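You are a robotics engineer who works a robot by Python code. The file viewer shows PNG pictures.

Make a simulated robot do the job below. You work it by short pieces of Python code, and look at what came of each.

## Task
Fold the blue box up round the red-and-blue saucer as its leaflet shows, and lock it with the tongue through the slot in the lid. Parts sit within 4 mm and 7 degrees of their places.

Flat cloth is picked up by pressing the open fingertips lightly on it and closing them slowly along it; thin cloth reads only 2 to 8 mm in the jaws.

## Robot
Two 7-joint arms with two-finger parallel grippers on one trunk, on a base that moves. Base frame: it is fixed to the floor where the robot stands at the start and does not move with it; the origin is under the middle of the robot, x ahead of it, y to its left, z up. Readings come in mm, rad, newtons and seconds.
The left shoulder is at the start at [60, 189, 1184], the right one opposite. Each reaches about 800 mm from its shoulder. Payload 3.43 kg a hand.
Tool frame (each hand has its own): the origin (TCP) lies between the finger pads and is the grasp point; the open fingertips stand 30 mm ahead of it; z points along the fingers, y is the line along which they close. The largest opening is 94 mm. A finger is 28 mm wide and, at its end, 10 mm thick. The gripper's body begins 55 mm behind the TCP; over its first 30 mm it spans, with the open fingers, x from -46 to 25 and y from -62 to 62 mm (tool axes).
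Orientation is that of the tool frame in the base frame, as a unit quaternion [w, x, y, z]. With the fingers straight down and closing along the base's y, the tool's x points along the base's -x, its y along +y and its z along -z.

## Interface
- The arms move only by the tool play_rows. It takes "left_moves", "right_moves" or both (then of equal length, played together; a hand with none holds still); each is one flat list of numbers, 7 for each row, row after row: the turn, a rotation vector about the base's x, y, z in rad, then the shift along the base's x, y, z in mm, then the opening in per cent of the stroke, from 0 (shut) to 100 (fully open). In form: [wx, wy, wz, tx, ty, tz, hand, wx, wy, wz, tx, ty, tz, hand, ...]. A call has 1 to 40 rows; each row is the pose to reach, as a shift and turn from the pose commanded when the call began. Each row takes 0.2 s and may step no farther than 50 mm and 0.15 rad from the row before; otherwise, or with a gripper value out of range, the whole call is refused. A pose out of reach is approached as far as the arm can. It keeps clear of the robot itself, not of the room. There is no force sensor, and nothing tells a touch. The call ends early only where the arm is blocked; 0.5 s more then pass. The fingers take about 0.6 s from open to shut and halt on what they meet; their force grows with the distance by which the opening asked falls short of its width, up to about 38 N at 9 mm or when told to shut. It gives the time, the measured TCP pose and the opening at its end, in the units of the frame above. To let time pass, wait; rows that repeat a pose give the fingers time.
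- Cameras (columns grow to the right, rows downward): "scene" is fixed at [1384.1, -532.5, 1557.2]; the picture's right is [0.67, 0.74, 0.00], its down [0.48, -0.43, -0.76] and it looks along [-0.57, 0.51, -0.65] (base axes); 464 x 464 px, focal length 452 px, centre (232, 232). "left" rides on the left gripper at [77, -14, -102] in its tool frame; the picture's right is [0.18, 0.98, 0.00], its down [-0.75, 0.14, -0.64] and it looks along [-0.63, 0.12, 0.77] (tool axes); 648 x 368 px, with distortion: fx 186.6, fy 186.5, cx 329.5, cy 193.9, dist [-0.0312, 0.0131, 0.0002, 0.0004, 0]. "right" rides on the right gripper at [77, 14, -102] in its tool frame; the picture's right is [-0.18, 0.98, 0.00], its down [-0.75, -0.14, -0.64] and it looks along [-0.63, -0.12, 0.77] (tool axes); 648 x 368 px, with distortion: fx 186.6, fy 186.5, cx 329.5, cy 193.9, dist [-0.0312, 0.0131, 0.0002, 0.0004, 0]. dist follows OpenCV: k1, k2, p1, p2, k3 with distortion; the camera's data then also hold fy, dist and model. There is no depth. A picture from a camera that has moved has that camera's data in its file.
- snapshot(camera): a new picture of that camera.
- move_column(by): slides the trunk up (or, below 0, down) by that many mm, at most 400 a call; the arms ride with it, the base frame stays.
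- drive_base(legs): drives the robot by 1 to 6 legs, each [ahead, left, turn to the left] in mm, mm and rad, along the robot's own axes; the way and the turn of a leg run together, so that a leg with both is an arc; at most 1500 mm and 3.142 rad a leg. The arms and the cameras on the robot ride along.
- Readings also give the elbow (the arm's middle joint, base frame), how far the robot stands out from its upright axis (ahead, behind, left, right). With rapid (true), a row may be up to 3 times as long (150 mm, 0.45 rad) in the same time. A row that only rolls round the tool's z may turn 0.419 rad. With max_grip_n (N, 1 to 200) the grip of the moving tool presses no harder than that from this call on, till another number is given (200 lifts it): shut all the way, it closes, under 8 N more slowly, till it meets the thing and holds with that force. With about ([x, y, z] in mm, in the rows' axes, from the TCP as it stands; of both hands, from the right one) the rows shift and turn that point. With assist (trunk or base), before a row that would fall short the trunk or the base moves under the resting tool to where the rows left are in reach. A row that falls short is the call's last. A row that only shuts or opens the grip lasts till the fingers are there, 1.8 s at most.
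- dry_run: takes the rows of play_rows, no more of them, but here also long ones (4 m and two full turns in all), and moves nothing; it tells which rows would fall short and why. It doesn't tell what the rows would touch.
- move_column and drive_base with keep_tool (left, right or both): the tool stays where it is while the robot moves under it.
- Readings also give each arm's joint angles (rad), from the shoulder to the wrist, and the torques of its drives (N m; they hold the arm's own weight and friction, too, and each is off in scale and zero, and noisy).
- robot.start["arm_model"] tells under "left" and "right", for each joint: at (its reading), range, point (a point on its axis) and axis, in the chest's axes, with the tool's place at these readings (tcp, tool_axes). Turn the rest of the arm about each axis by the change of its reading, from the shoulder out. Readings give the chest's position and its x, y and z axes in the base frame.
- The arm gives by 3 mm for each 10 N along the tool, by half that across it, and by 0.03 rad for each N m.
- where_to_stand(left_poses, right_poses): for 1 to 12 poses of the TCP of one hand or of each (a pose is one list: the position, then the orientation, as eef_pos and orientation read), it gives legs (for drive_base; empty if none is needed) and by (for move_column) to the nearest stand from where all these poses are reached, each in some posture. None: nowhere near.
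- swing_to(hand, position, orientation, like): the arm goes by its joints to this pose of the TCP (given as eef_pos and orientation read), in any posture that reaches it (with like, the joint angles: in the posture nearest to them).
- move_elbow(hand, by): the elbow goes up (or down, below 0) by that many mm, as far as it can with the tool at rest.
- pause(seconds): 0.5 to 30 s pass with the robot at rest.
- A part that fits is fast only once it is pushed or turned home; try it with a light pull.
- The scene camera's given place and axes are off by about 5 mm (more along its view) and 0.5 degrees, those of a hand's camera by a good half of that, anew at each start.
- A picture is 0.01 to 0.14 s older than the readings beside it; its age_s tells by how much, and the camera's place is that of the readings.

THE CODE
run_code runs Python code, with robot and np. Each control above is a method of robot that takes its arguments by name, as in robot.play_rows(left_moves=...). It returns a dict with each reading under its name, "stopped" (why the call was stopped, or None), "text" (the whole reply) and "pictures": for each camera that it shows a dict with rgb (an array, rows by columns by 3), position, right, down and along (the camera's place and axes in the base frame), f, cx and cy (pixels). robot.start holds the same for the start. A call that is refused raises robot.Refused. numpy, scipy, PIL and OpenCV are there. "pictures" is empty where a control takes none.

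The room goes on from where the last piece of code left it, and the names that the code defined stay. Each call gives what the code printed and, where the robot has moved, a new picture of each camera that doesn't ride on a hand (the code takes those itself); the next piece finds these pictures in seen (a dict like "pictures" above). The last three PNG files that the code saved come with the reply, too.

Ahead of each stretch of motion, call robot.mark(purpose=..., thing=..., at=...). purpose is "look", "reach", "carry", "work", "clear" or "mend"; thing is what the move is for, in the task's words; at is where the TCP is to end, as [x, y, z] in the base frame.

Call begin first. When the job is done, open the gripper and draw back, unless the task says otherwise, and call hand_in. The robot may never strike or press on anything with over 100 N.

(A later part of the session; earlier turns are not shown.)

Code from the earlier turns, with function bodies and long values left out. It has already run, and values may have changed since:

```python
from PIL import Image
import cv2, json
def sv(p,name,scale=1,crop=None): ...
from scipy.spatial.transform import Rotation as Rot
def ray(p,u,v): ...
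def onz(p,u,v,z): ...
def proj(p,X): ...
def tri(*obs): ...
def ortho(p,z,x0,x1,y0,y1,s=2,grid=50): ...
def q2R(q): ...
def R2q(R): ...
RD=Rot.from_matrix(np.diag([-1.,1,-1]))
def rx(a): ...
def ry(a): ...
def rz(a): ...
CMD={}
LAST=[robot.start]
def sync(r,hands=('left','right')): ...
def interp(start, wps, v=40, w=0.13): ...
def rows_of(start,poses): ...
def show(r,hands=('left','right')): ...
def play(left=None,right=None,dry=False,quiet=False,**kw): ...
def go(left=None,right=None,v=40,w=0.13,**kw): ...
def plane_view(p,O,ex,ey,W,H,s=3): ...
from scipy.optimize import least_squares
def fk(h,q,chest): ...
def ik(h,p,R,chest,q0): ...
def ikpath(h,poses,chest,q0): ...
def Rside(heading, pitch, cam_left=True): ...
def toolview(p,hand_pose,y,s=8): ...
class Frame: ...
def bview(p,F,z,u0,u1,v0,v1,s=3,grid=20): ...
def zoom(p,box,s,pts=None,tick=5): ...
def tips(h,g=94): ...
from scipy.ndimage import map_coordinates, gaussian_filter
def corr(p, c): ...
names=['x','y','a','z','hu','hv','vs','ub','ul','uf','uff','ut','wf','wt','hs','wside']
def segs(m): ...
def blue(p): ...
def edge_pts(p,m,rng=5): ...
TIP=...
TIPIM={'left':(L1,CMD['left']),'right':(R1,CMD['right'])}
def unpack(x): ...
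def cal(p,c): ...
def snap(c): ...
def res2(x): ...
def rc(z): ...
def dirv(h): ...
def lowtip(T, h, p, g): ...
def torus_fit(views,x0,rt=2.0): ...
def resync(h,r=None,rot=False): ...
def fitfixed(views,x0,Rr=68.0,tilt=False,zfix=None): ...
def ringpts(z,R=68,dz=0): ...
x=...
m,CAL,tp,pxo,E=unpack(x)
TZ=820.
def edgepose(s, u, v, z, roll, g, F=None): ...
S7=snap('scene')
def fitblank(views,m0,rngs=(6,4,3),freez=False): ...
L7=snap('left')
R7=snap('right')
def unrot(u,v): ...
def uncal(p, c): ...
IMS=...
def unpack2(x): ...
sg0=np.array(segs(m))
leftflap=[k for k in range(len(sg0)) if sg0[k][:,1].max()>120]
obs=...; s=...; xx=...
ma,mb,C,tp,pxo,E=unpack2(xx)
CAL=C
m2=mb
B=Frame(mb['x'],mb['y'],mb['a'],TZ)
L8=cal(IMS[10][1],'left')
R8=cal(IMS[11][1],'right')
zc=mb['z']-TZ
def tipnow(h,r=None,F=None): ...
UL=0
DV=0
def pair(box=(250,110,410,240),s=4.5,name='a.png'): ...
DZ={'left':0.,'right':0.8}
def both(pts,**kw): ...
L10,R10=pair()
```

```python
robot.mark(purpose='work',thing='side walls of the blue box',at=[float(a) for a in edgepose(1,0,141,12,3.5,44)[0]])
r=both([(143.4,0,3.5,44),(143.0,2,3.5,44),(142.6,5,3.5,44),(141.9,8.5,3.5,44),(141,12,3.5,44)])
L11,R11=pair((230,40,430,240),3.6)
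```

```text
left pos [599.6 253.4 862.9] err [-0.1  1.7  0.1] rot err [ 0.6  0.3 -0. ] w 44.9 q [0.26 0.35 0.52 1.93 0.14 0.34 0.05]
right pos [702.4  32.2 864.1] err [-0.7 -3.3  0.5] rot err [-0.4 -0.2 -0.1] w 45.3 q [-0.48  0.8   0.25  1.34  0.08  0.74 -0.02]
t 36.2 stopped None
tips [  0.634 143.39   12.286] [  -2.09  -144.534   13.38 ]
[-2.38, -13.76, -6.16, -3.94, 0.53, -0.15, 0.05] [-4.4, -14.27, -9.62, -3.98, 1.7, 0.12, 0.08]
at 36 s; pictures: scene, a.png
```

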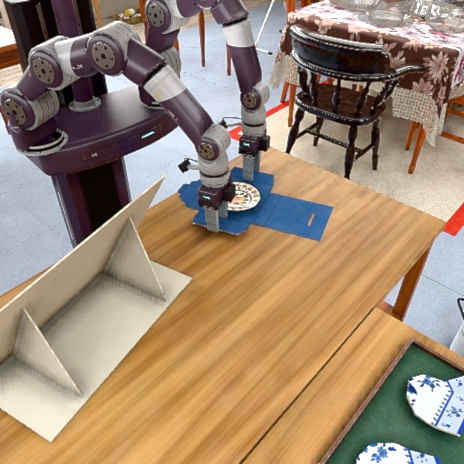

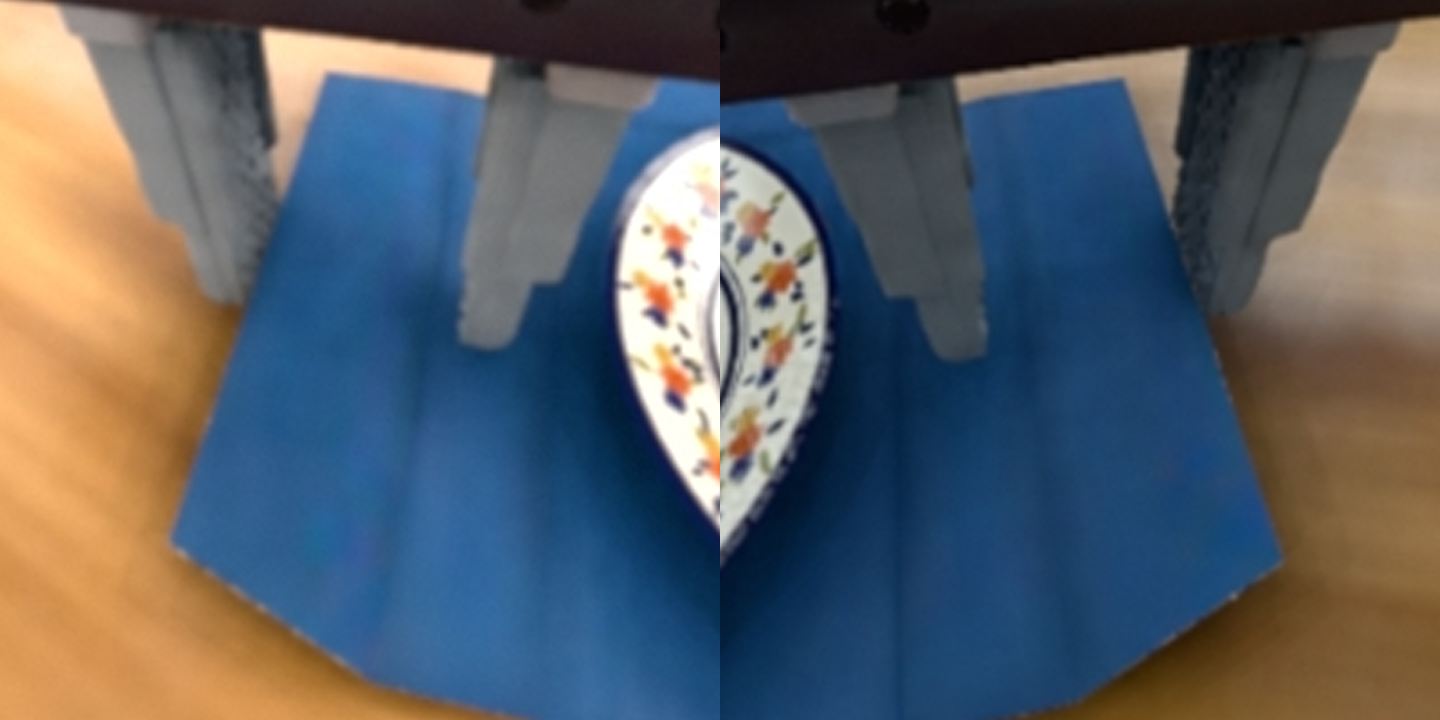

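```python
def arc(phi,c): return (75+c*np.cos(np.radians(phi)),c*np.sin(np.radians(phi)))
pts=[arc(a,c)+(ro,44) for a,c,ro in [(15,67.5,3.5),(21,67.5,3.5),(28,67.3,3.5),(36,67,3.5),(44,66.7,3.5)]]
robot.mark(purpose='work',thing='side walls of the blue box',at=[float(a) for a in edgepose(1,0,*arc(72,66),8,44)[0]])
r=both(pts)
L12,R12=pair((200,20,460,260),2.8)
Image.fromarray(zoom(snap('scene'),(160,140,340,260),6,None,0)).save('b.png')
```

```text
left pos [607.4 235.5 899.7] err [-0.1  0.1  2.5] rot err [ 0.2  0.  -0. ] w 43.5 q [0.2  0.28 0.46 1.95 0.13 0.44 0.12]
right pos [693.4  49.8 899.3] err [-1.9 -1.9  1.3] rot err [ 0.1  0.1 -0. ] w 43.8 q [-0.52  0.74  0.23  1.36  0.09  0.81  0.01]
t 37.6 stopped None
tips [  0.013 122.911  48.937] [  -2.564 -123.711   48.405]
[0.93, -13.19, -5.71, -3.28, 0.06, 0.33, 0.04] [0.72, -14.46, -9.86, -4.13, 0.23, 0.17, 0.03]
at 38 s; pictures: scene, a.png, b.png
```

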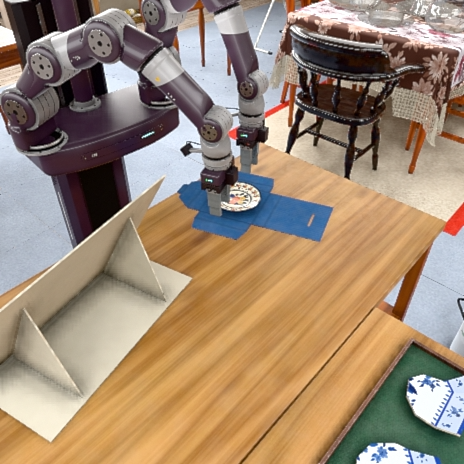

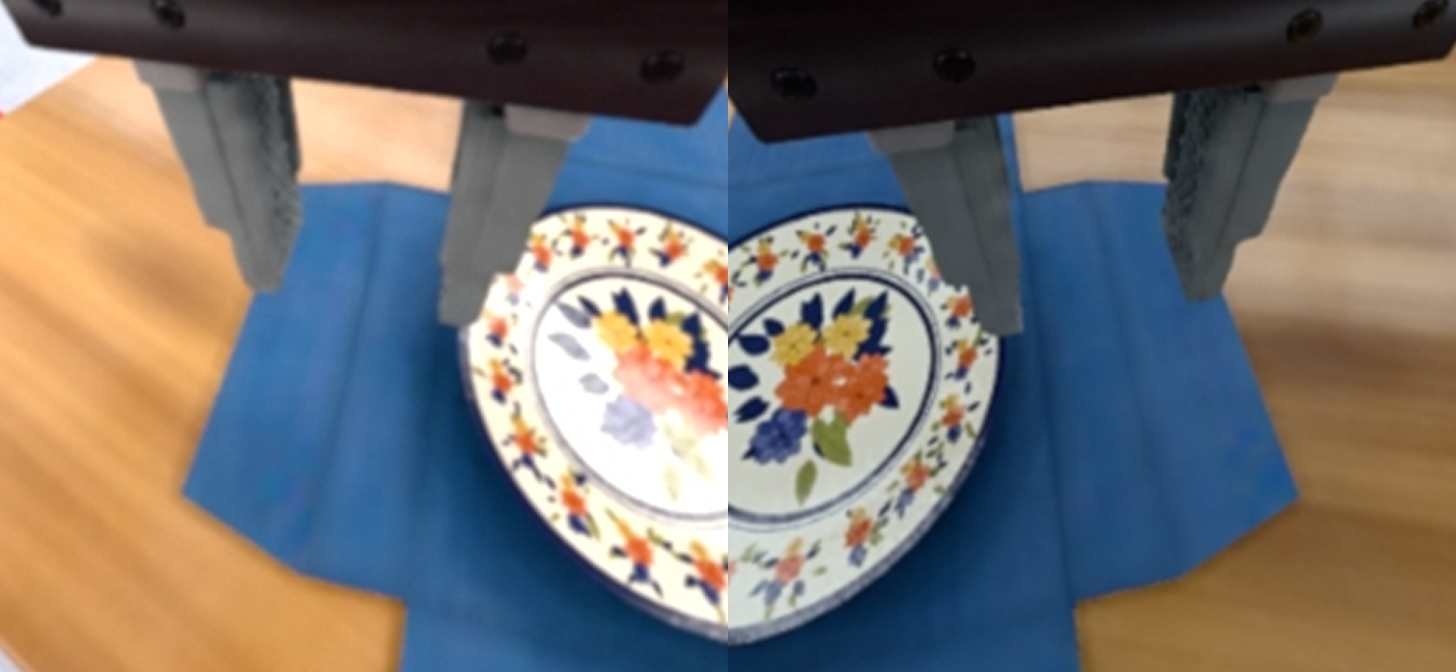

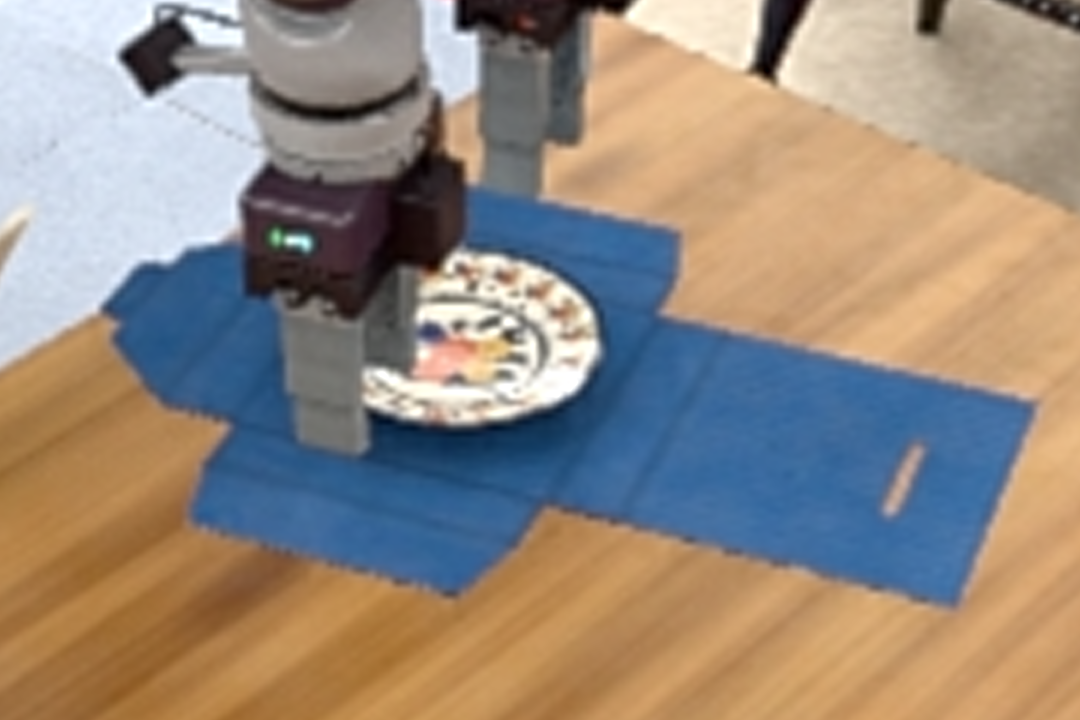

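```python
def onu(p,uv,u,F=None):
    F=F or B;o,d=ray(p,*uv);ol=F.l(o);dl=F.R.inv().apply(d);return ol+dl*(u-ol[0])/dl[0]
def chainpts(s,a1,a2,z0=1.3):
    v1=75+30.3*np.cos(np.radians(a1));z1=z0+30.3*np.sin(np.radians(a1));v2=v1+39.8*np.cos(np.radians(a1+a2));z2=z1+39.8*np.sin(np.radians(a1+a2))
    return np.array([(-73.4,s*75,z0),(-73.4,s*v1,z1),(-61.4,s*v2,z2),(61.4,s*v2,z2),(73.4,s*v1,z1),(73.4,s*75,z0)])
def draw(p,polys,box,s,flip=True,F=None):
    F=F or B;im=zoom(p,box,s,None,0)
    for P in polys:
        P=np.array(P,float);Q=np.vstack([a+(b-a)*t for a,b in zip(P[:-1],P[1:]) for t in np.linspace(0,1,max(2,int(np.linalg.norm(b-a)/6)))])
        for u,v in proj(p,F.w(Q)):
            if abs(u)<2000 and abs(v)<2000: cv2.circle(im,(int((u-box[0])*s),int((v-box[1])*s)),1,(255,0,0),-1)
    return im[::-1,::-1] if flip else im
bx=(215,0,445,240)
Image.fromarray(np.hstack([draw(L11,[chainpts(1,0,0)],bx,3.3),draw(R11,[chainpts(-1,0,0)],bx,3.3)])).save('a.png')
Image.fromarray(np.hstack([draw(L12,[chainpts(1,0,0)],bx,3.3),draw(R12,[chainpts(-1,0,0)],bx,3.3)])).save('b.png')
Image.fromarray(np.hstack([draw(L10,[chainpts(1,0,0)],bx,3.3),draw(R10,[chainpts(-1,0,0)],bx,3.3)])).save('c.png')
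```

```text
at 38 s; pictures: a.png, b.png, c.png
```

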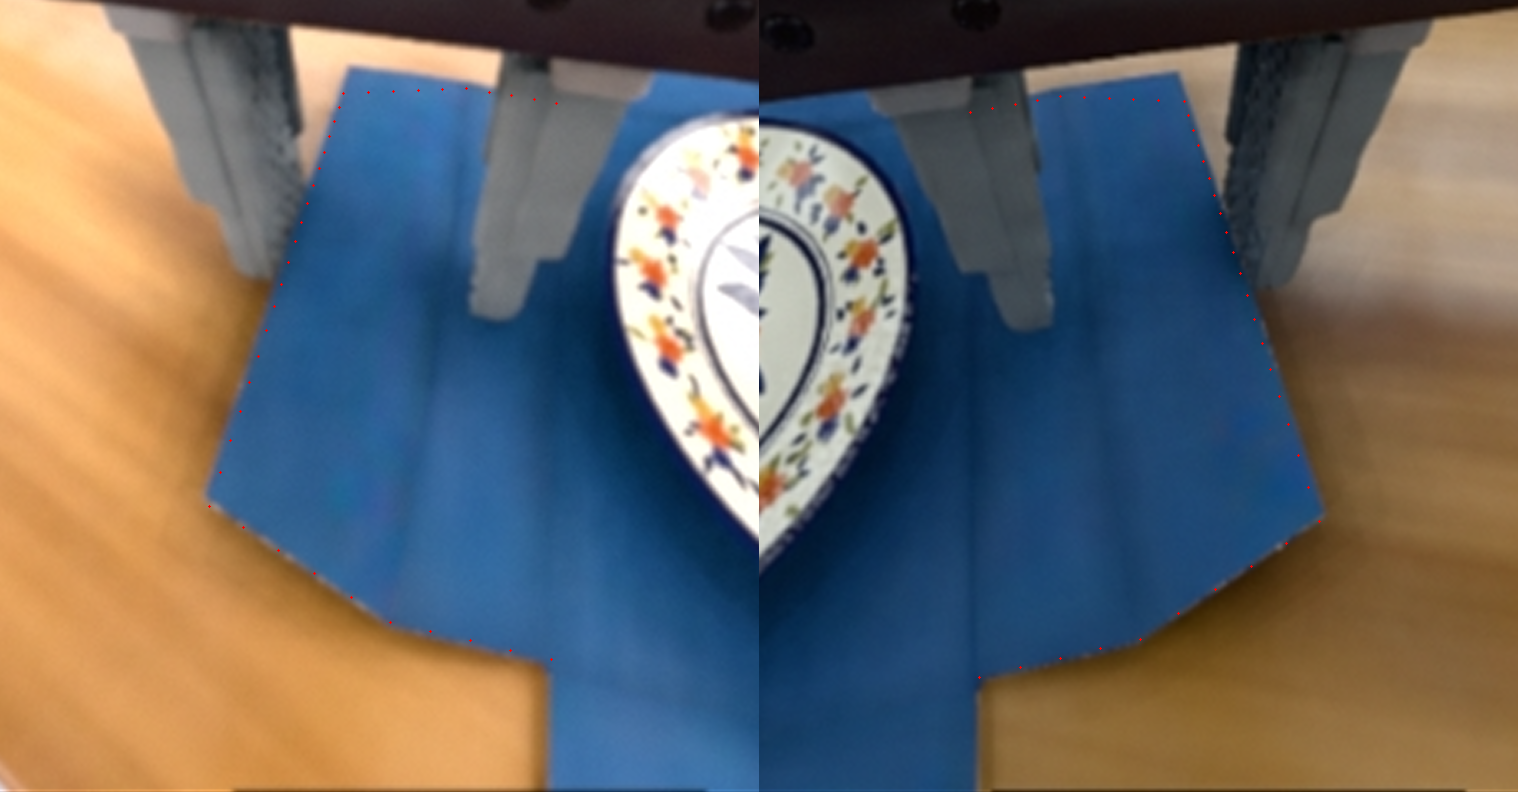

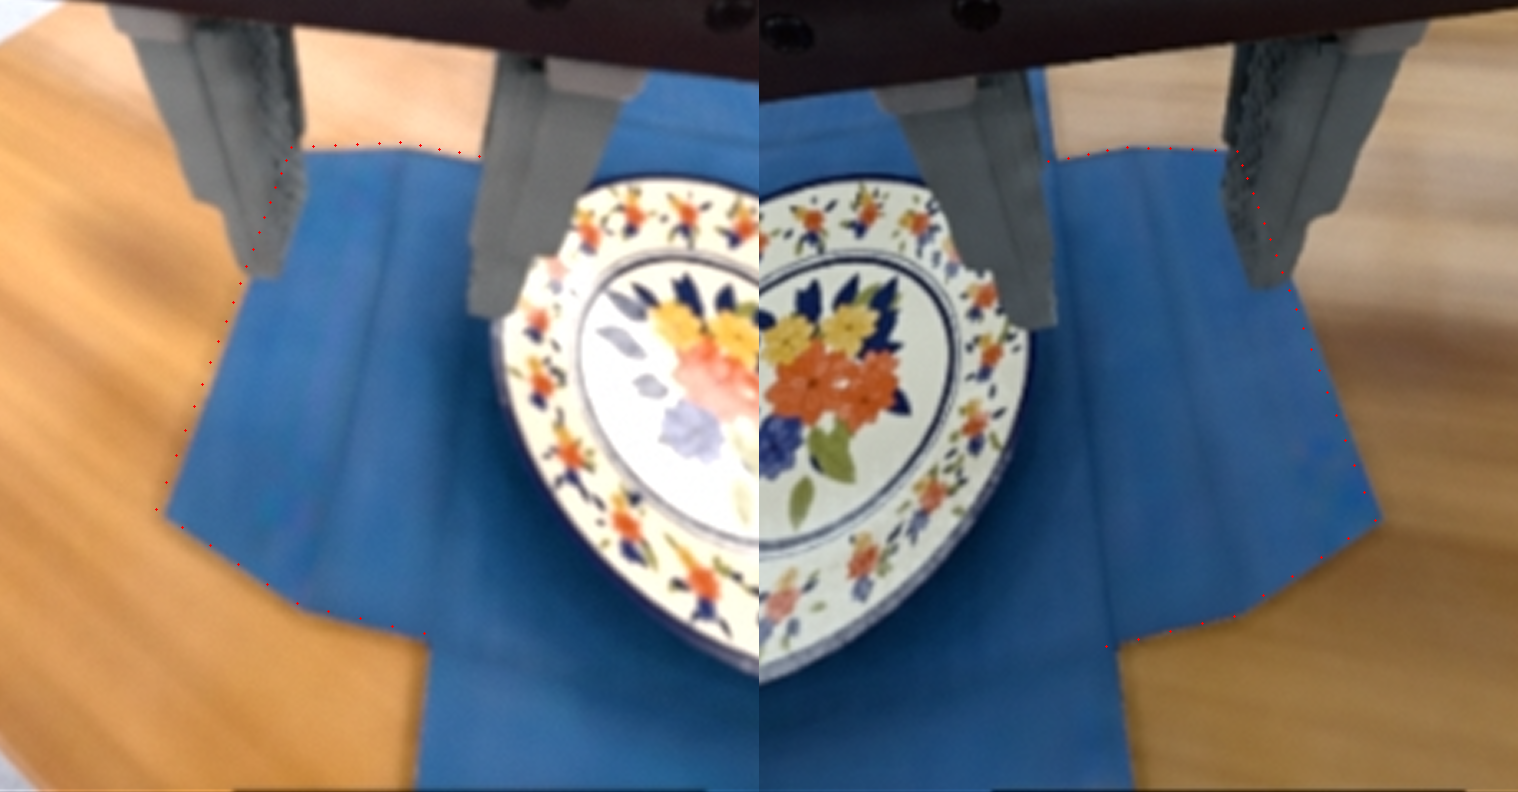

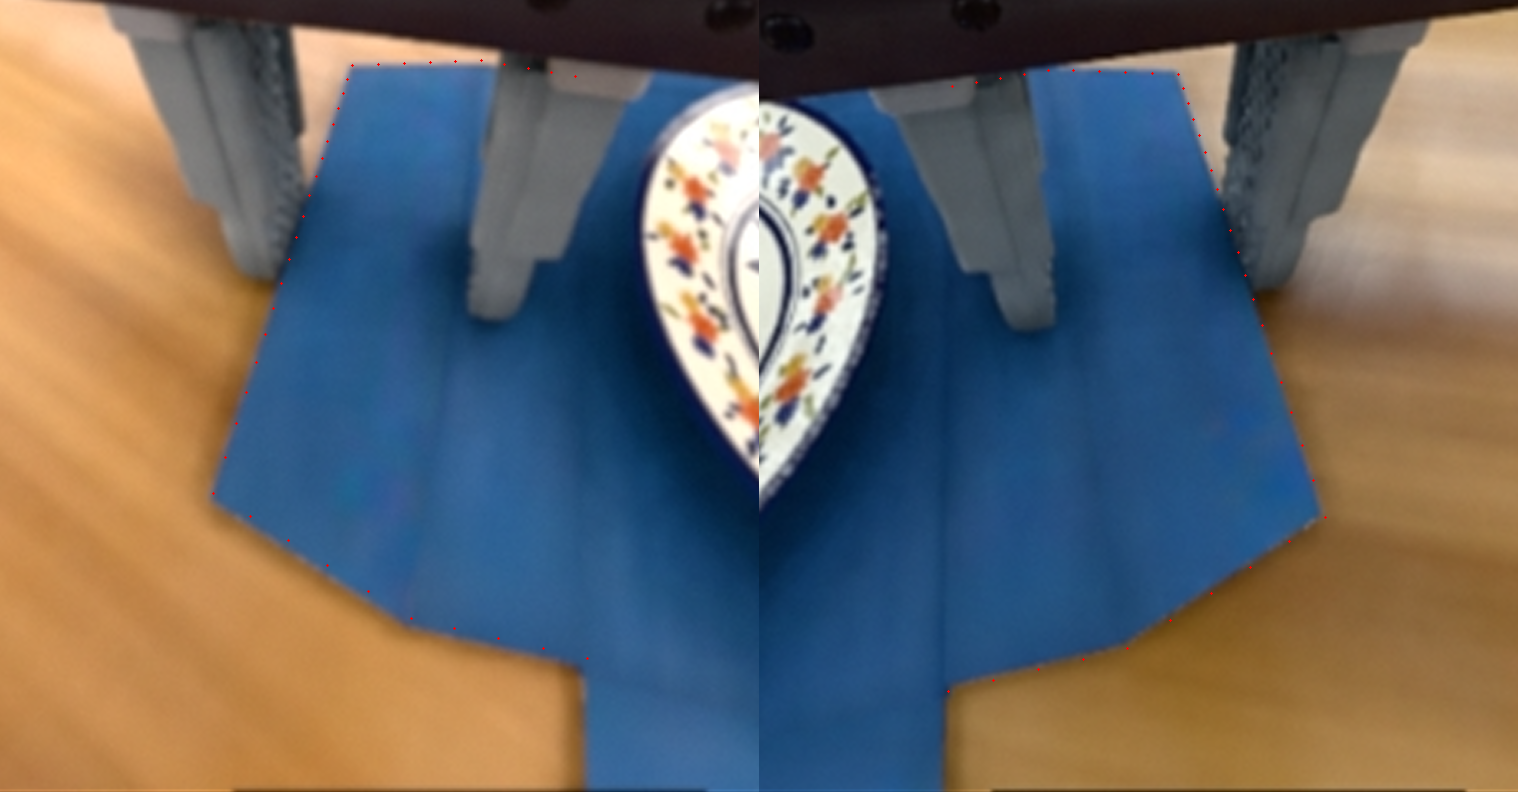

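```python
S12=snap('scene')
def edge3d(p,P0,P1,rng=5,step=4,F=None,hi_=50,lo_=-40):
    F=F or B;Bl=blue(p);out=[];P0=np.array(P0,float);P1=np.array(P1,float);Ln=np.linalg.norm(P1-P0)
    for t in np.arange(3,Ln-2.9,step)/Ln:
        X=F.w(P0+(P1-P0)*t);X2=F.w(P0+(P1-P0)*(t+.01))
        if (X-p['position'])@p['along']<20: continue
        u,u2=proj(p,[X,X2]);d=(u2-u)/np.linalg.norm(u2-u);n=np.array([-d[1],d[0]])
        ts=np.arange(-rng,rng+.01,.25);pp=u+ts[:,None]*n
        if pp.min()<3 or pp[:,0].max()>Bl.shape[1]-2 or pp[:,1].max()>Bl.shape[0]-2: continue
        f=map_coordinates(Bl,[pp[:,1],pp[:,0]],order=1);lo,hi=sorted([f[0],f[-1]])
        if hi<hi_ or lo>lo_: continue
        c=np.where(np.diff(np.sign(f-(lo+hi)/2))!=0)[0]
        if len(c)!=1: continue
        c=c[0];out.append((t,u+(ts[c]+.25*((lo+hi)/2-f[c])/(f[c+1]-f[c]))*n))
    return out
def model_segs(z):
    out=[]
    for s,(a1,a2) in ((1,z[3:5]),(-1,z[5:7])):
        P=chainpts(s,a1,a2);out+=list(zip(P[:-1],P[1:]))
        Q=[(-75,s*74.7,1.3),(-109.6,s*74.7,1.3),(-154.5,s*40,1.3)];out+=list(zip(Q[:-1],Q[1:]))
        out+=[((76,s*74.7,1.3),(253.1,s*74.7,1.3))]
    out+=[((253.1,74.7,1.3),(253.1,-74.7,1.3))]
    return np.array(out,float)
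def fitmodel(views,z0,segf=model_segs,rngs=(6,4,3),prior=None):
    z=np.array(z0,float);nv=len(views)
    e=np.zeros(3*nv)
    for rg in rngs:
        F=Frame(*z[:3],TZ);sg=segf(z)
        ob=[[(k,t,uv) for k,(a,b) in enumerate(sg) for t,uv in edge3d(dict(p,position=p['position']+e[3*i:3*i+3]),a,b,rg,F=F)] for i,p in enumerate(views)]
        def f(w):
            z=w[:len(z0)];e=w[len(z0):];F=Frame(*z[:3],TZ);sg=segf(z);r=[e/.6*.5,(z-z0)*(.01 if prior is None else prior)]
            for i,(p,o) in enumerate(zip(views,ob)):
                if not o: continue
                q=dict(p,position=p['position']+e[3*i:3*i+3])
                k=np.array([a[0] for a in o]);t=np.array([a[1] for a in o])[:,None];uv=np.array([a[2] for a in o]);a=sg[k,0];b=sg[k,1]
                u=proj(q,F.w(a+(b-a)*t));d=proj(q,F.w(a+(b-a)*(t+.01)))-u;d/=np.linalg.norm(d,axis=1)[:,None]
                r.append((uv-u)[:,0]*d[:,1]-(uv-u)[:,1]*d[:,0])
            return np.concatenate(r)
        s=least_squares(f,np.r_[z,e],loss='soft_l1',f_scale=.5);z=s.x[:len(z0)];e=s.x[len(z0):]
    print('fit',z.round(1),[len(o) for o in ob],np.sqrt(np.mean(s.fun**2)).round(2),e.round(1));return z
z8=fitmodel([L8,R8],[651.4,143.6,25.6,0,2,0,0])
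z11=fitmodel([L11,R11],[651.4,143.6,25.6,9,2,9,2])
z12=fitmodel([L12,R12,S12],[651.4,141,25.6,0,2,0,0])
for z in (z8,z11,z12): print(chainpts(1,*z[3:5])[2].round(1),chainpts(-1,*z[5:7])[2].round(1))
B=Frame(*z12[:3],TZ)
Image.fromarray(np.vstack([bview(L12,B,1.3,-100,90,-160,160,3.5,10),bview(R12,B,1.3,-100,90,-160,160,3.5,10)])).save('a.png')
```

```text
fit [651.1 143.4  25.6   1.1  -0.7   0.3   0.1] [119, 111] 0.16 [ 0.7  0.5  0.9 -0.7 -0.5 -1.1]
fit [650.7 143.2  25.3   7.    6.3   7.7   5.6] [108, 90] 0.2 [ 0.3  0.4 -0.2 -0.3 -0.4 -0.9]
fit [652.4 141.2  25.3   0.5  -0.7   0.   -0.2] [112, 116, 235] 0.14 [ 1.5  0.4  1.4 -0.4 -0.   0.4 -0.2 -0.3  0.1]
[-61.4 145.1   2.1] [ -61.4 -145.1    1.7]
[-61.4 143.8  14.2] [ -61.4 -143.8   14.5]
[-61.4 145.1   1.4] [ -61.4 -145.1    1.2]
at 38 s; pictures: a.png
```

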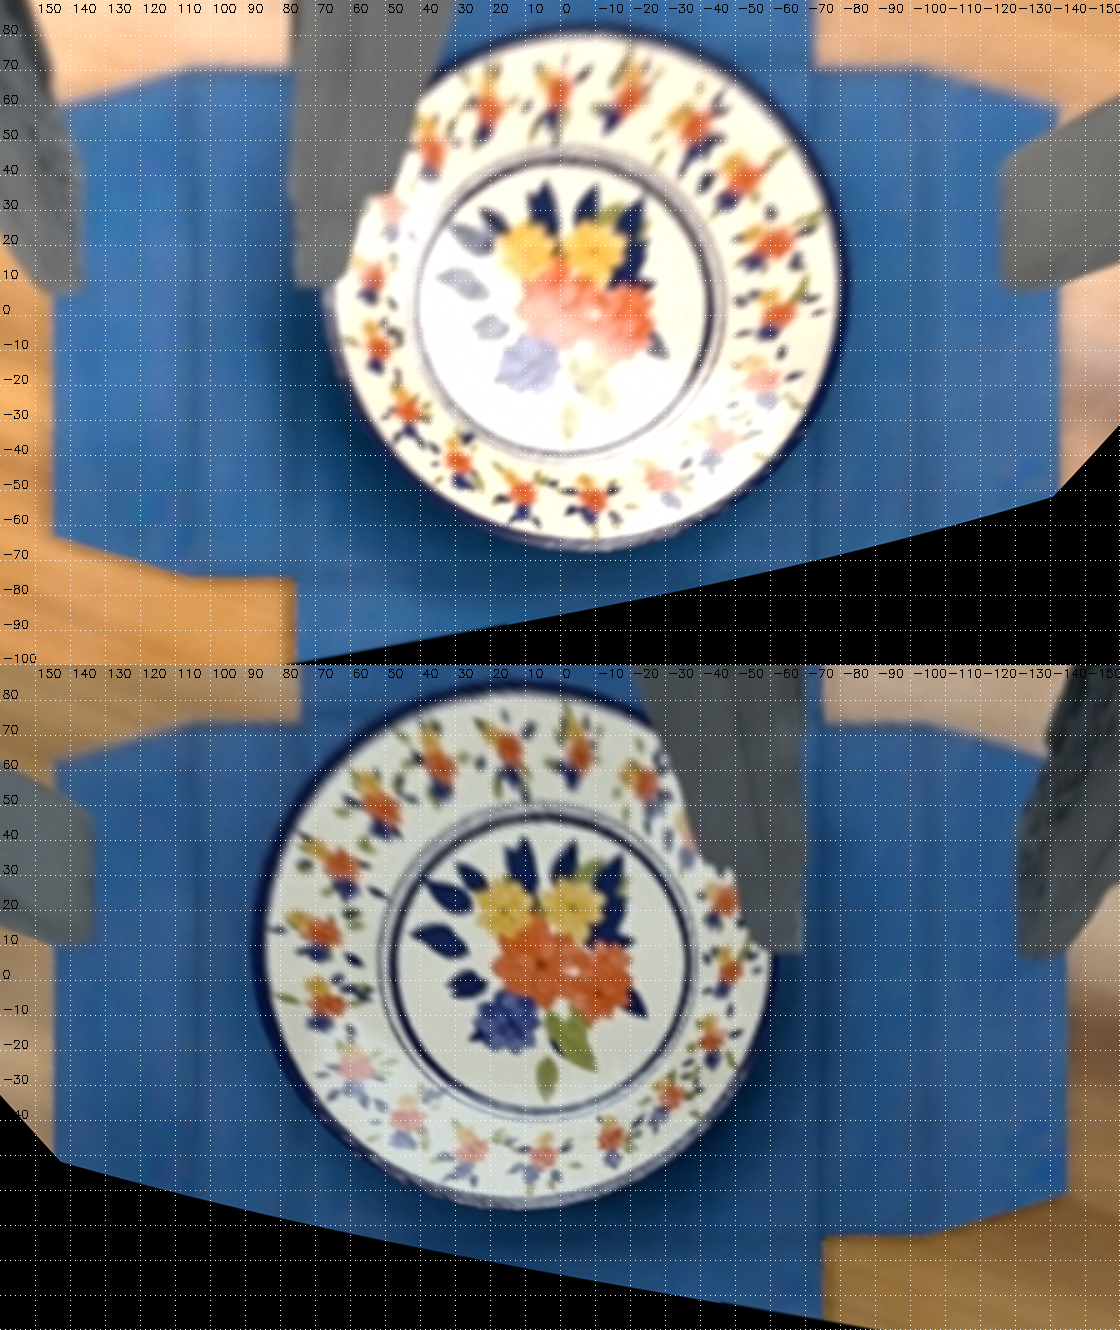

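```python
def padpose(s,u,v,z,roll,g,yaw=0,pitch=0,cx=-14,F=None):
    # point (cx) of the outer pad's tip edge at box (u,s*v,z); yaw>0 brings the far corner to the card; pitch>0 lowers the near corner
    F=F or B;R=F.R*rz(-s*yaw)*rx(-s*roll)*ry(-pitch)*RD
    return (F.w(u,s*v,z)-R.apply([cx,s*(g/2+1.0),29.5]),R,g)
DZ={'left':0.,'right':0.4}
def both2(pts,u=14,cx=-14,**kw):
    sl=[padpose(1,u,a,b+DZ['left'],c,d,e,f,cx) for a,b,c,d,e,f in pts];sr=[padpose(-1,u,a,b+DZ['right'],c,d,e,f,cx) for a,b,c,d,e,f in pts]
    r=play(sl,sr,**kw)
    print('tips',tipnow('left'),tipnow('right'));print(r['left_joint torques'],r['right_joint torques']);return r
robot.mark(purpose='mend',thing='side flaps of the blue box',at=[float(a) for a in padpose(1,14,145,0,2.5,48,2,-.8)[0]])
r=both2([(137,42,3,48,1,0),(147,27,2.5,48,2,-.8),(148.5,12,2.5,48,2,-.8),(148,3,2.5,48,2,-.8),(147.6,-.3,2.5,48,2,-.8),(146.2,-.5,2.5,48,2,-.8),(144.4,-.5,2.5,48,2,-.8)])
L13,R13=pair()
```

```text
left pos [599.3 252.3 851.4] err [-0.9  1.7  1.1] rot err [0.1 0.3 0. ] w 48.4 q [0.25 0.39 0.53 1.9  0.12 0.34 0.04]
right pos [701.8  29.3 852. ] err [-2.  -2.1  1.3] rot err [-0.3 -0.2 -0. ] w 48.4 q [-0.48  0.83  0.26  1.32  0.06  0.74 -0.04]
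t 39.2 stopped None
tips [ -0.243 147.164   0.942] [  -2.67  -146.337    1.561]
[-1.26, -12.7, -5.34, -2.38, 0.26, 0.21, -0.02] [-1.8, -14.65, -9.89, -4.27, 0.71, -0.21, -0.03]
at 39 s; pictures: scene, a.png
```

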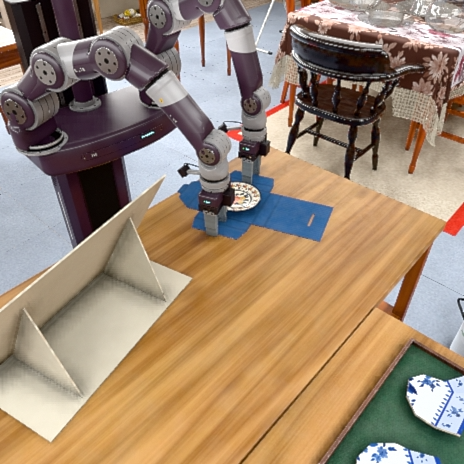

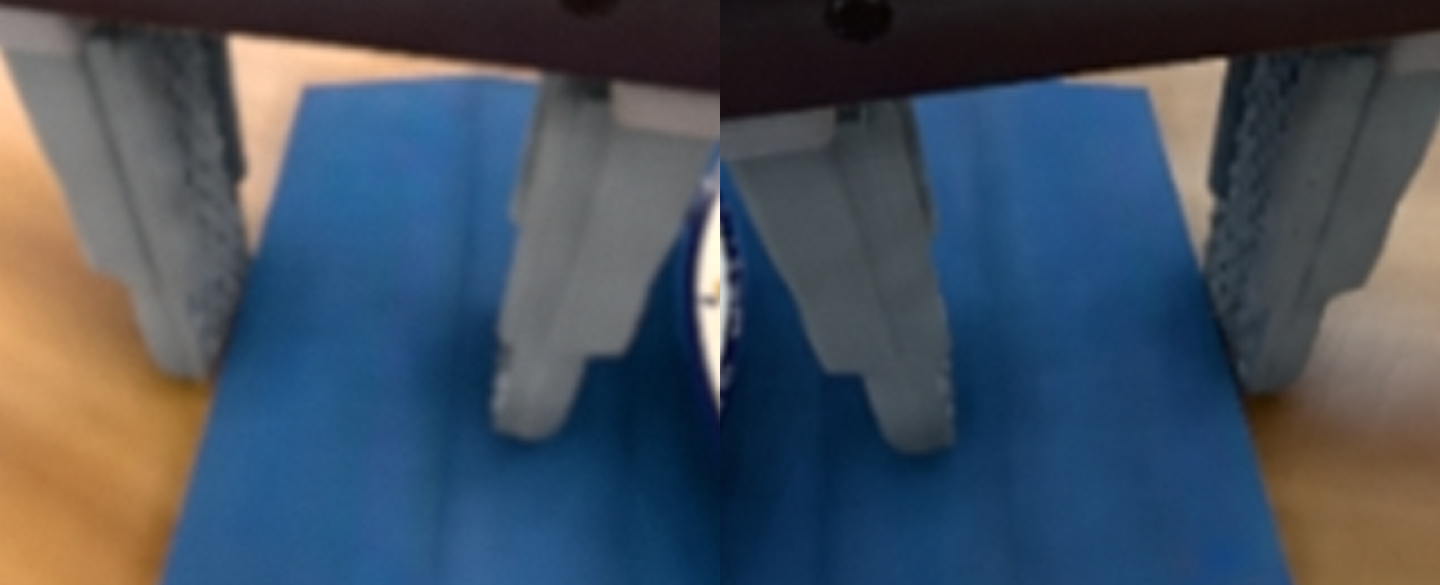

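```python
robot.mark(purpose='work',thing='side walls of the blue box',at=[float(a) for a in padpose(1,14,141,11,2.5,48,2,-.8)[0]])
r=both2([(143.2,-.4,2.5,48,2,-.8),(142.2,-.2,2.5,48,2,-.8),(141.8,.3,2.5,48,2,-.8)],max_grip_n=2.5)
L14,R14=pair()
```

```text
left pos [598.6 250.6 849.9] err [-2.7  2.3 -1.2] rot err [0.4 0.4 0.4] w 48.8 q [0.24 0.39 0.52 1.9  0.11 0.34 0.06]
right pos [702.1  31.7 852. ] err [-0.6 -2.1  0.5] rot err [-0.5 -0.2 -0.2] w 49.2 q [-0.48  0.83  0.26  1.32  0.05  0.74 -0.03]
t 39.8 stopped None
tips [ -1.712 146.247  -0.469] [  -1.481 -144.816    1.642]
[-2.61, -14.76, -5.61, -2.92, 0.49, -0.12, -0.04] [-4.53, -15.61, -9.73, -3.78, 1.48, 0.01, 0.01]
at 40 s; pictures: scene, a.png
```

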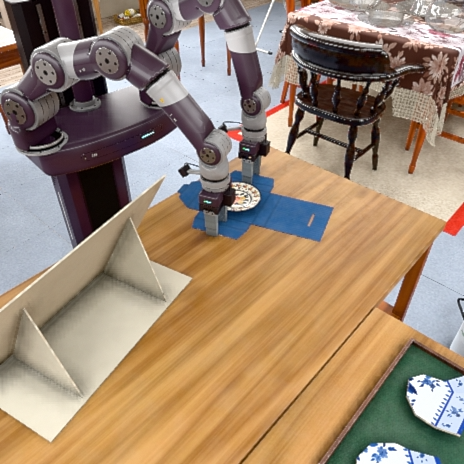

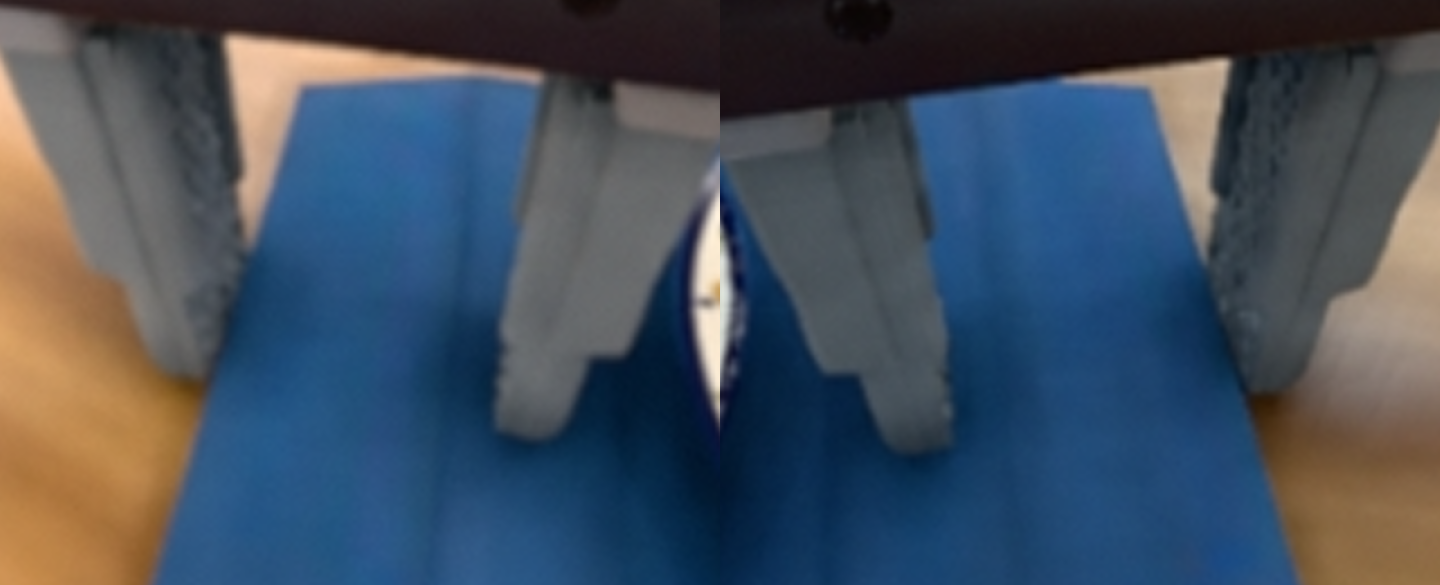

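```python
r=both2([(142.5,1.5,2.5,48,2,-.8),(142.5,4.5,2.5,48,2,-.8),(142.2,7.5,2.5,48,2,0),(141.9,10,2.5,48,2,4),(141.8,10.5,2.5,48,2,9),(141.8,11,2.5,48,1.5,14)])
L15,R15=pair((215,40,445,240),3.3)
z15=fitmodel([L15,R15],[652.4,141.2,25.3,6,5,6,5])
Image.fromarray(zoom(snap('scene'),(160,140,340,260),6,None,0)).save('b.png')
```

```text
left pos [592.7 247.6 855.2] err [-2.4  2.4 -2.1] rot err [ 0.4  0.3 -0.1] w 48.2 q [ 0.2   0.26  0.62  2.08  0.25 -0.07 -0.04]
right pos [697.6  29.2 858.7] err [ 1.2 -1.7  1. ] rot err [-0.4 -0.  -0.2] w 48.9 q [-0.49  0.63  0.39  1.55  0.09  0.32 -0.05]
t 41.5 stopped None
tips [ -0.749 145.588   5.71 ] [   0.668 -144.76     9.116]
[-1.23, -13.13, -5.61, -2.77, 0.02, -0.17, 0.05] [-2.61, -13.73, -9.07, -3.0, 0.62, -0.02, 0.0]
fit [650.8 141.4  25.8  -0.    1.7   7.7   3.7] [100, 87] 0.21 [ 1.2  0.7 -0.2 -1.2 -0.7 -0.4]
at 41 s; pictures: scene, a.png, b.png
```

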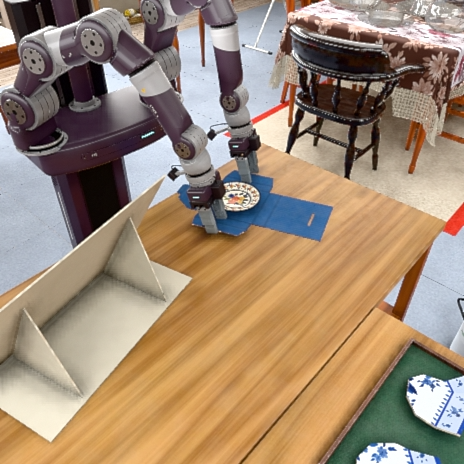

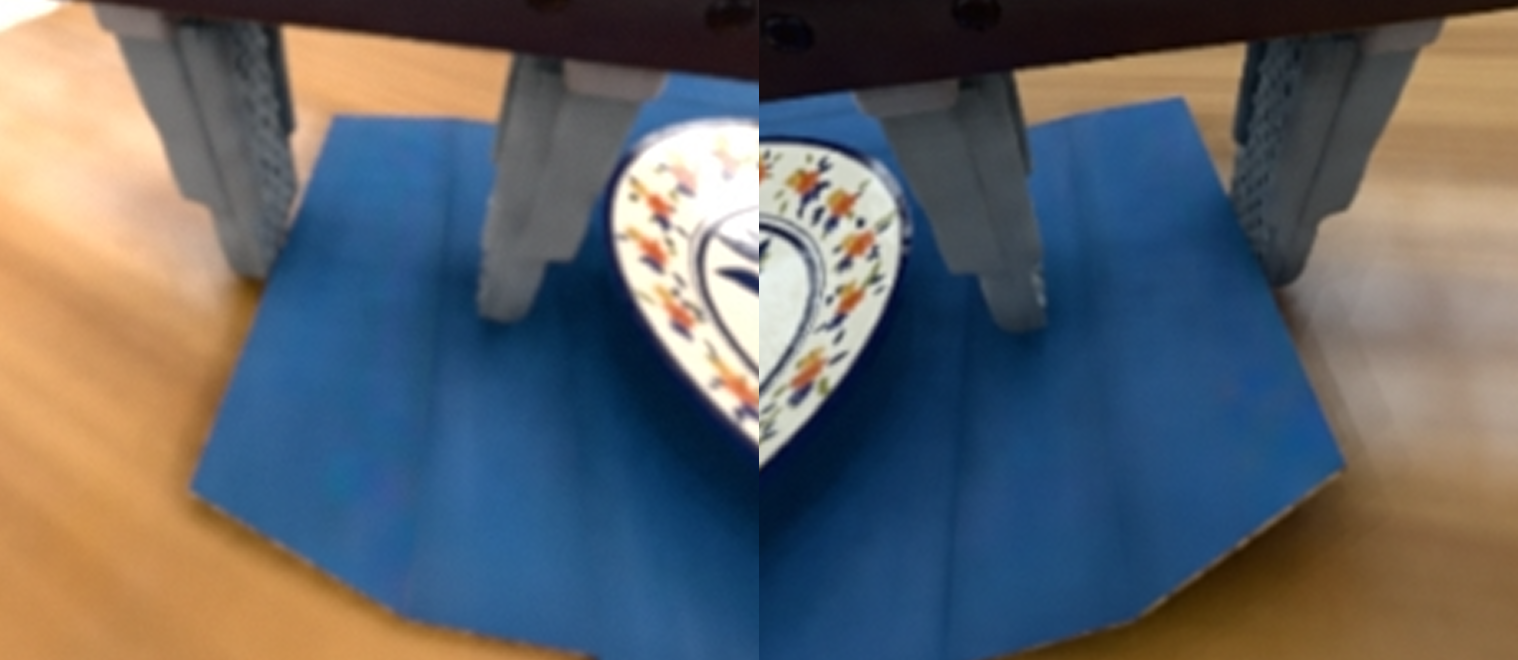

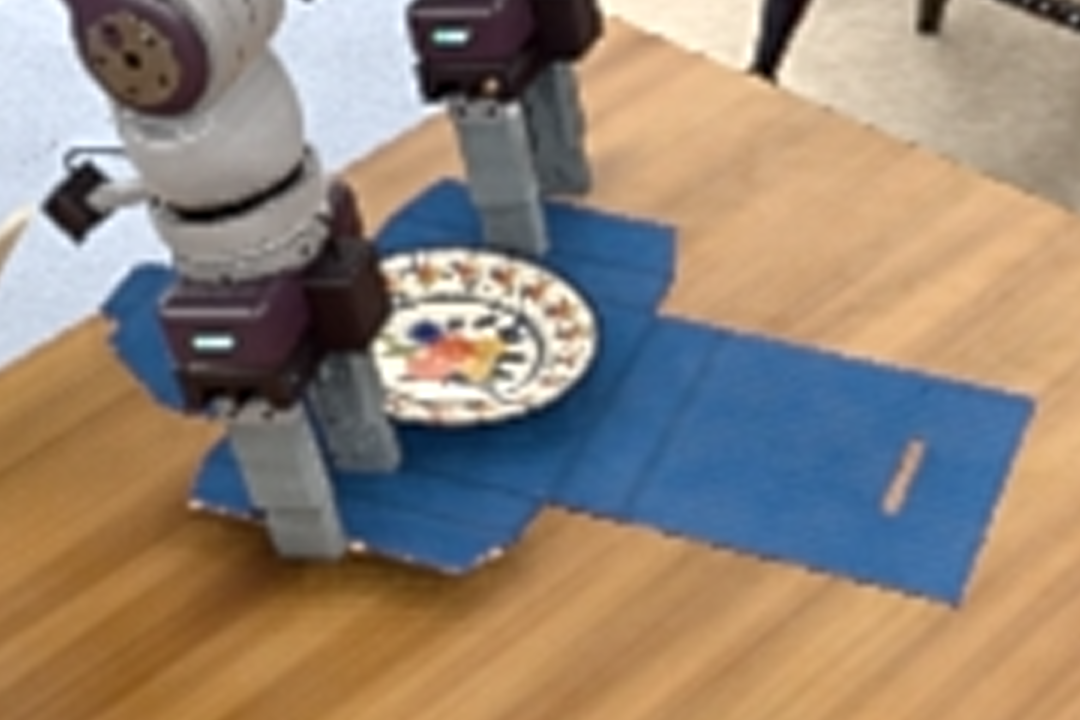

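```python
def corner(h,cx):
    P,R,g=CMD[h];s=1 if h=='left' else -1;return B.l(P+R.apply([cx,s*(g/2+1),29.5]))
A=corner('left',14);print(A)
sl=[padpose(1,A[0],A[1]+dv,A[2]+dz,2.5,48,yw,pt,14) for dv,dz,yw,pt in [(0,0,-2,14),(0,2.5,-4,14),(-.3,6,-4.5,14),(-.7,9.5,-4.5,11),(-1,10.5,-4.5,5),(-1,10.5,-4.5,-1),(-1,10.5,-4.5,-7),(-1,10.5,-3,-12)]]
sr=[padpose(-1,14,141.8+dv,11.4,2.5,48,yw,14,-14) for dv,yw in [(0,.5),(.2,-.5)]]
r=play(sl,sr);print('tips',tipnow('left'),tipnow('right'));print(r['left_joint torques'],r['right_joint torques'])
L16,R16=pair((215,40,445,240),3.3)
z16=fitmodel([L16,R16],[651.4,141.2,25.6,6,5,7,4])
Image.fromarray(zoom(snap('scene'),(160,140,340,260),6,None,0)).save('b.png')
```

```text
[-13.167 142.216   4.233]
left pos [608.6 253.2 862. ] err [-0.3  1.6  0.3] rot err [-0.1  0.2  0.1] w 47.9 q [ 0.27  0.84 -0.2   2.12  0.16  0.58  0.08]
right pos [695.3  31.9 857.5] err [-1.6  0.1 -0.2] rot err [0.1 0.3 0.5] w 48.1 q [-0.49  0.62  0.44  1.52  0.1   0.32 -0.03]
t 44.2 stopped None
tips [  0.722 143.273  12.119] [  -0.869 -140.837    7.704]
[0.65, -17.64, -4.64, -2.23, 0.11, 0.48, 0.01] [0.41, -13.63, -9.18, -3.17, 0.14, -0.14, 0.07]
fit [649.2 145.6  25.6   0.6   1.4   1.6   0.5] [111, 87] 0.2 [-1.   0.7  0.3  1.  -0.7 -0.7]
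at 44 s; pictures: scene, a.png, b.png
```

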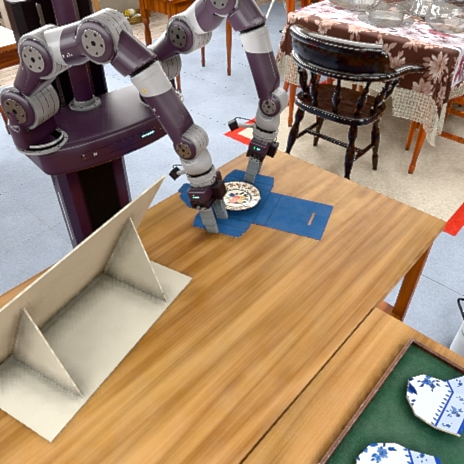

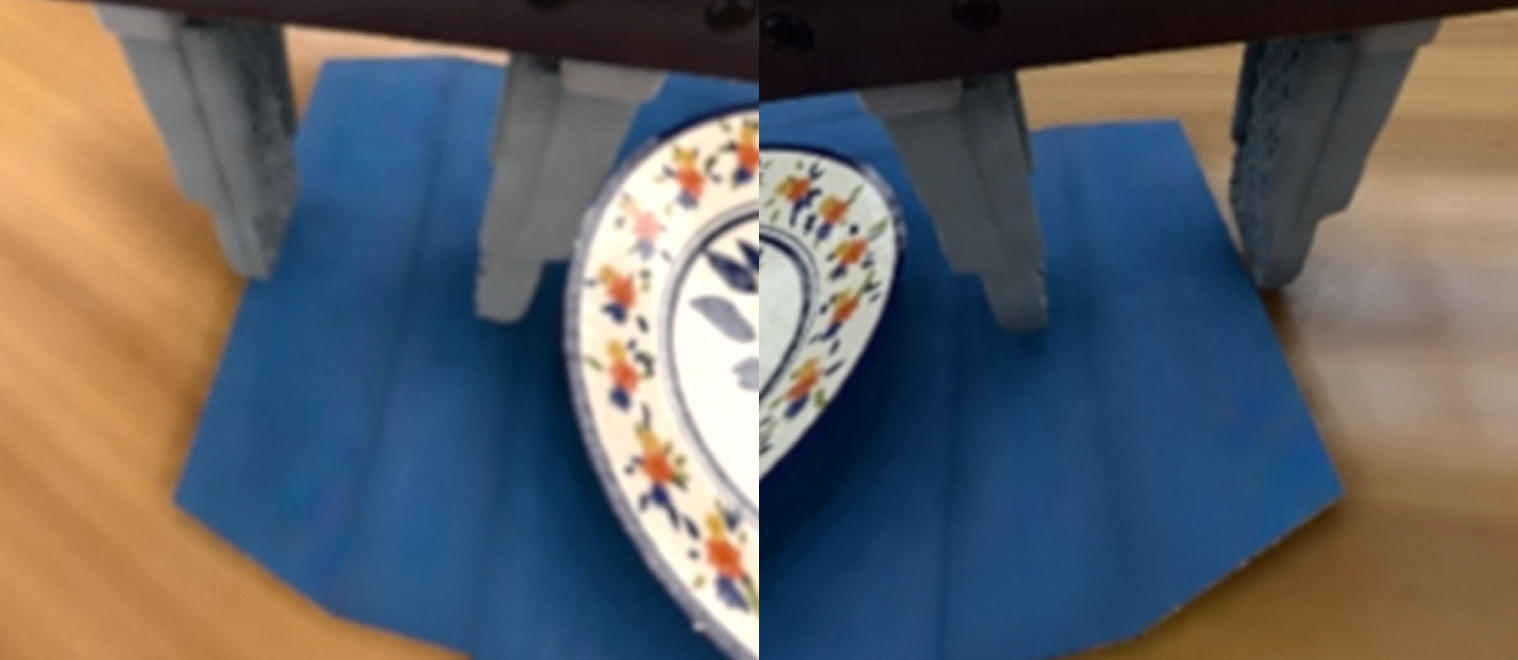

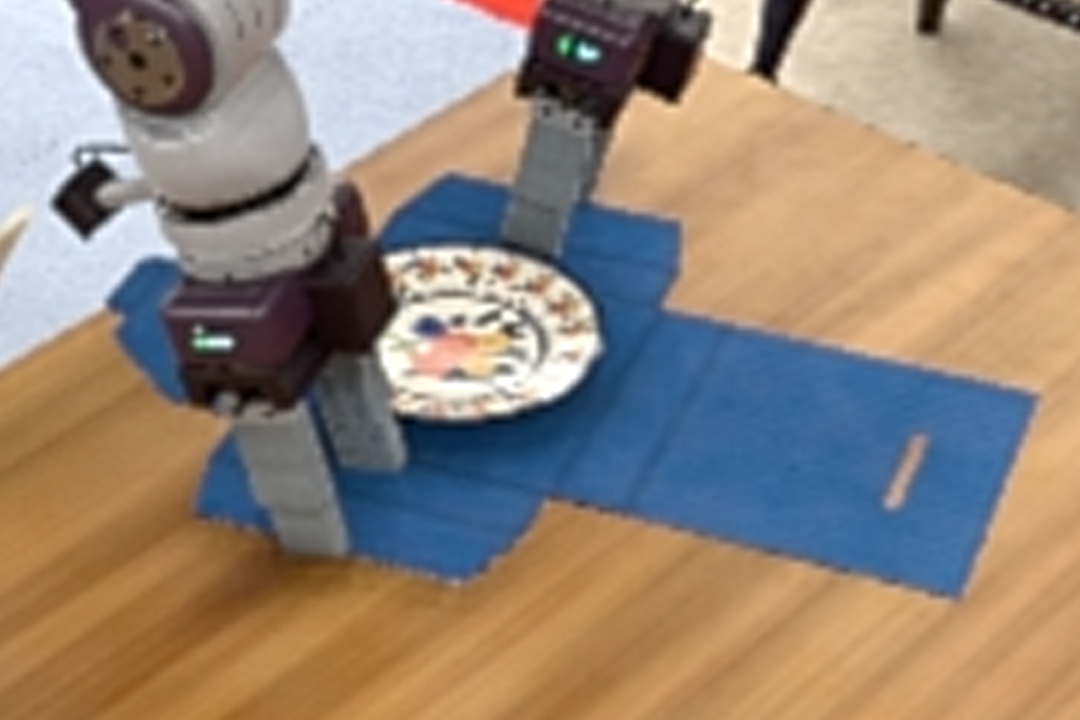

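```python
S16=snap('scene')
z16=fitmodel([L16,R16,S16],z16);B=Frame(*z16[:3],TZ)
print(corner('left',0),corner('right',0),corner('right',14))
robot.mark(purpose='mend',thing='side flaps of the blue box',at=[float(a) for a in padpose(-1,0,147,0,2.5,48,2,-.8,0)[0]])
sl=[padpose(1,0,v_,z_,2.5,48,yw,pt,0) for v_,z_,yw,pt in [(143,14,-2,-9),(147,11,-1,-5),(147.5,5,0,-1.5),(147,1.5,0,0),(146.5,-.8,0,0)]]
sr=[padpose(-1,0,v_,z_,2.5,48,yw,pt,0) for v_,z_,yw,pt in [(147.5,7.5,0,12),(148,6,1,7.5),(148,3.5,2,3),(147.7,1.5,2.5,-.5),(147.3,0,2.5,-.8)]]
r=play(sl,sr,max_grip_n=200);print('tips',tipnow('left'),tipnow('right'));print(r['left_joint torques'],r['right_joint torques'])
L17,R17=pair((215,40,445,240),3.3);S17=snap('scene')
z17=fitmodel([L17,R17,S17],z16)
print(chainpts(1,*z17[3:5])[2].round(1),chainpts(-1,*z17[5:7])[2].round(1))
Image.fromarray(np.vstack([zoom(p,(185,200,260,245),12,None,0) for p in (S7,S17)])).save('b.png')
```

```text
fit [649.8 145.9  25.6   0.6   0.8   1.3   0.9] [112, 87, 230] 0.17 [-0.5  0.9  0.2  1.6 -0.4 -0.8 -0.2 -0.2  0.3]
[  1.585 136.463  11.825] [  -0.055 -147.072    8.016] [ -13.636 -146.732    4.633]
left pos [597.5 257.9 851.2] err [0.8 1.3 1.4] rot err [0.1 0.  0.2] w 47.9 q [ 0.27  0.75 -0.13  2.3   0.19  0.21 -0.  ]
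right pos [701.1  34.6 852.5] err [-1.6  0.5  1.9] rot err [0.  0.1 0. ] w 48.3 q [-0.49  0.82  0.3   1.29  0.07  0.74 -0.05]
t 46.1 stopped None
tips [  1.198 147.336   0.697] [  -1.236 -146.312    1.899]
[0.78, -12.04, -3.09, -1.77, 0.05, 0.06, -0.02] [-1.13, -13.94, -9.38, -3.75, 0.45, -0.12, 0.01]
fit [649.6 146.5  25.6   1.1  -0.2   1.6  -2. ] [111, 91, 226] 0.16 [ 2.   0.3  0.9 -0.8 -0.2  0.2 -0.1 -0.1  0.3]
[-61.4 145.1   2.6] [ -61.4 -145.1    2. ]
at 46 s; pictures: scene, a.png, b.png
```

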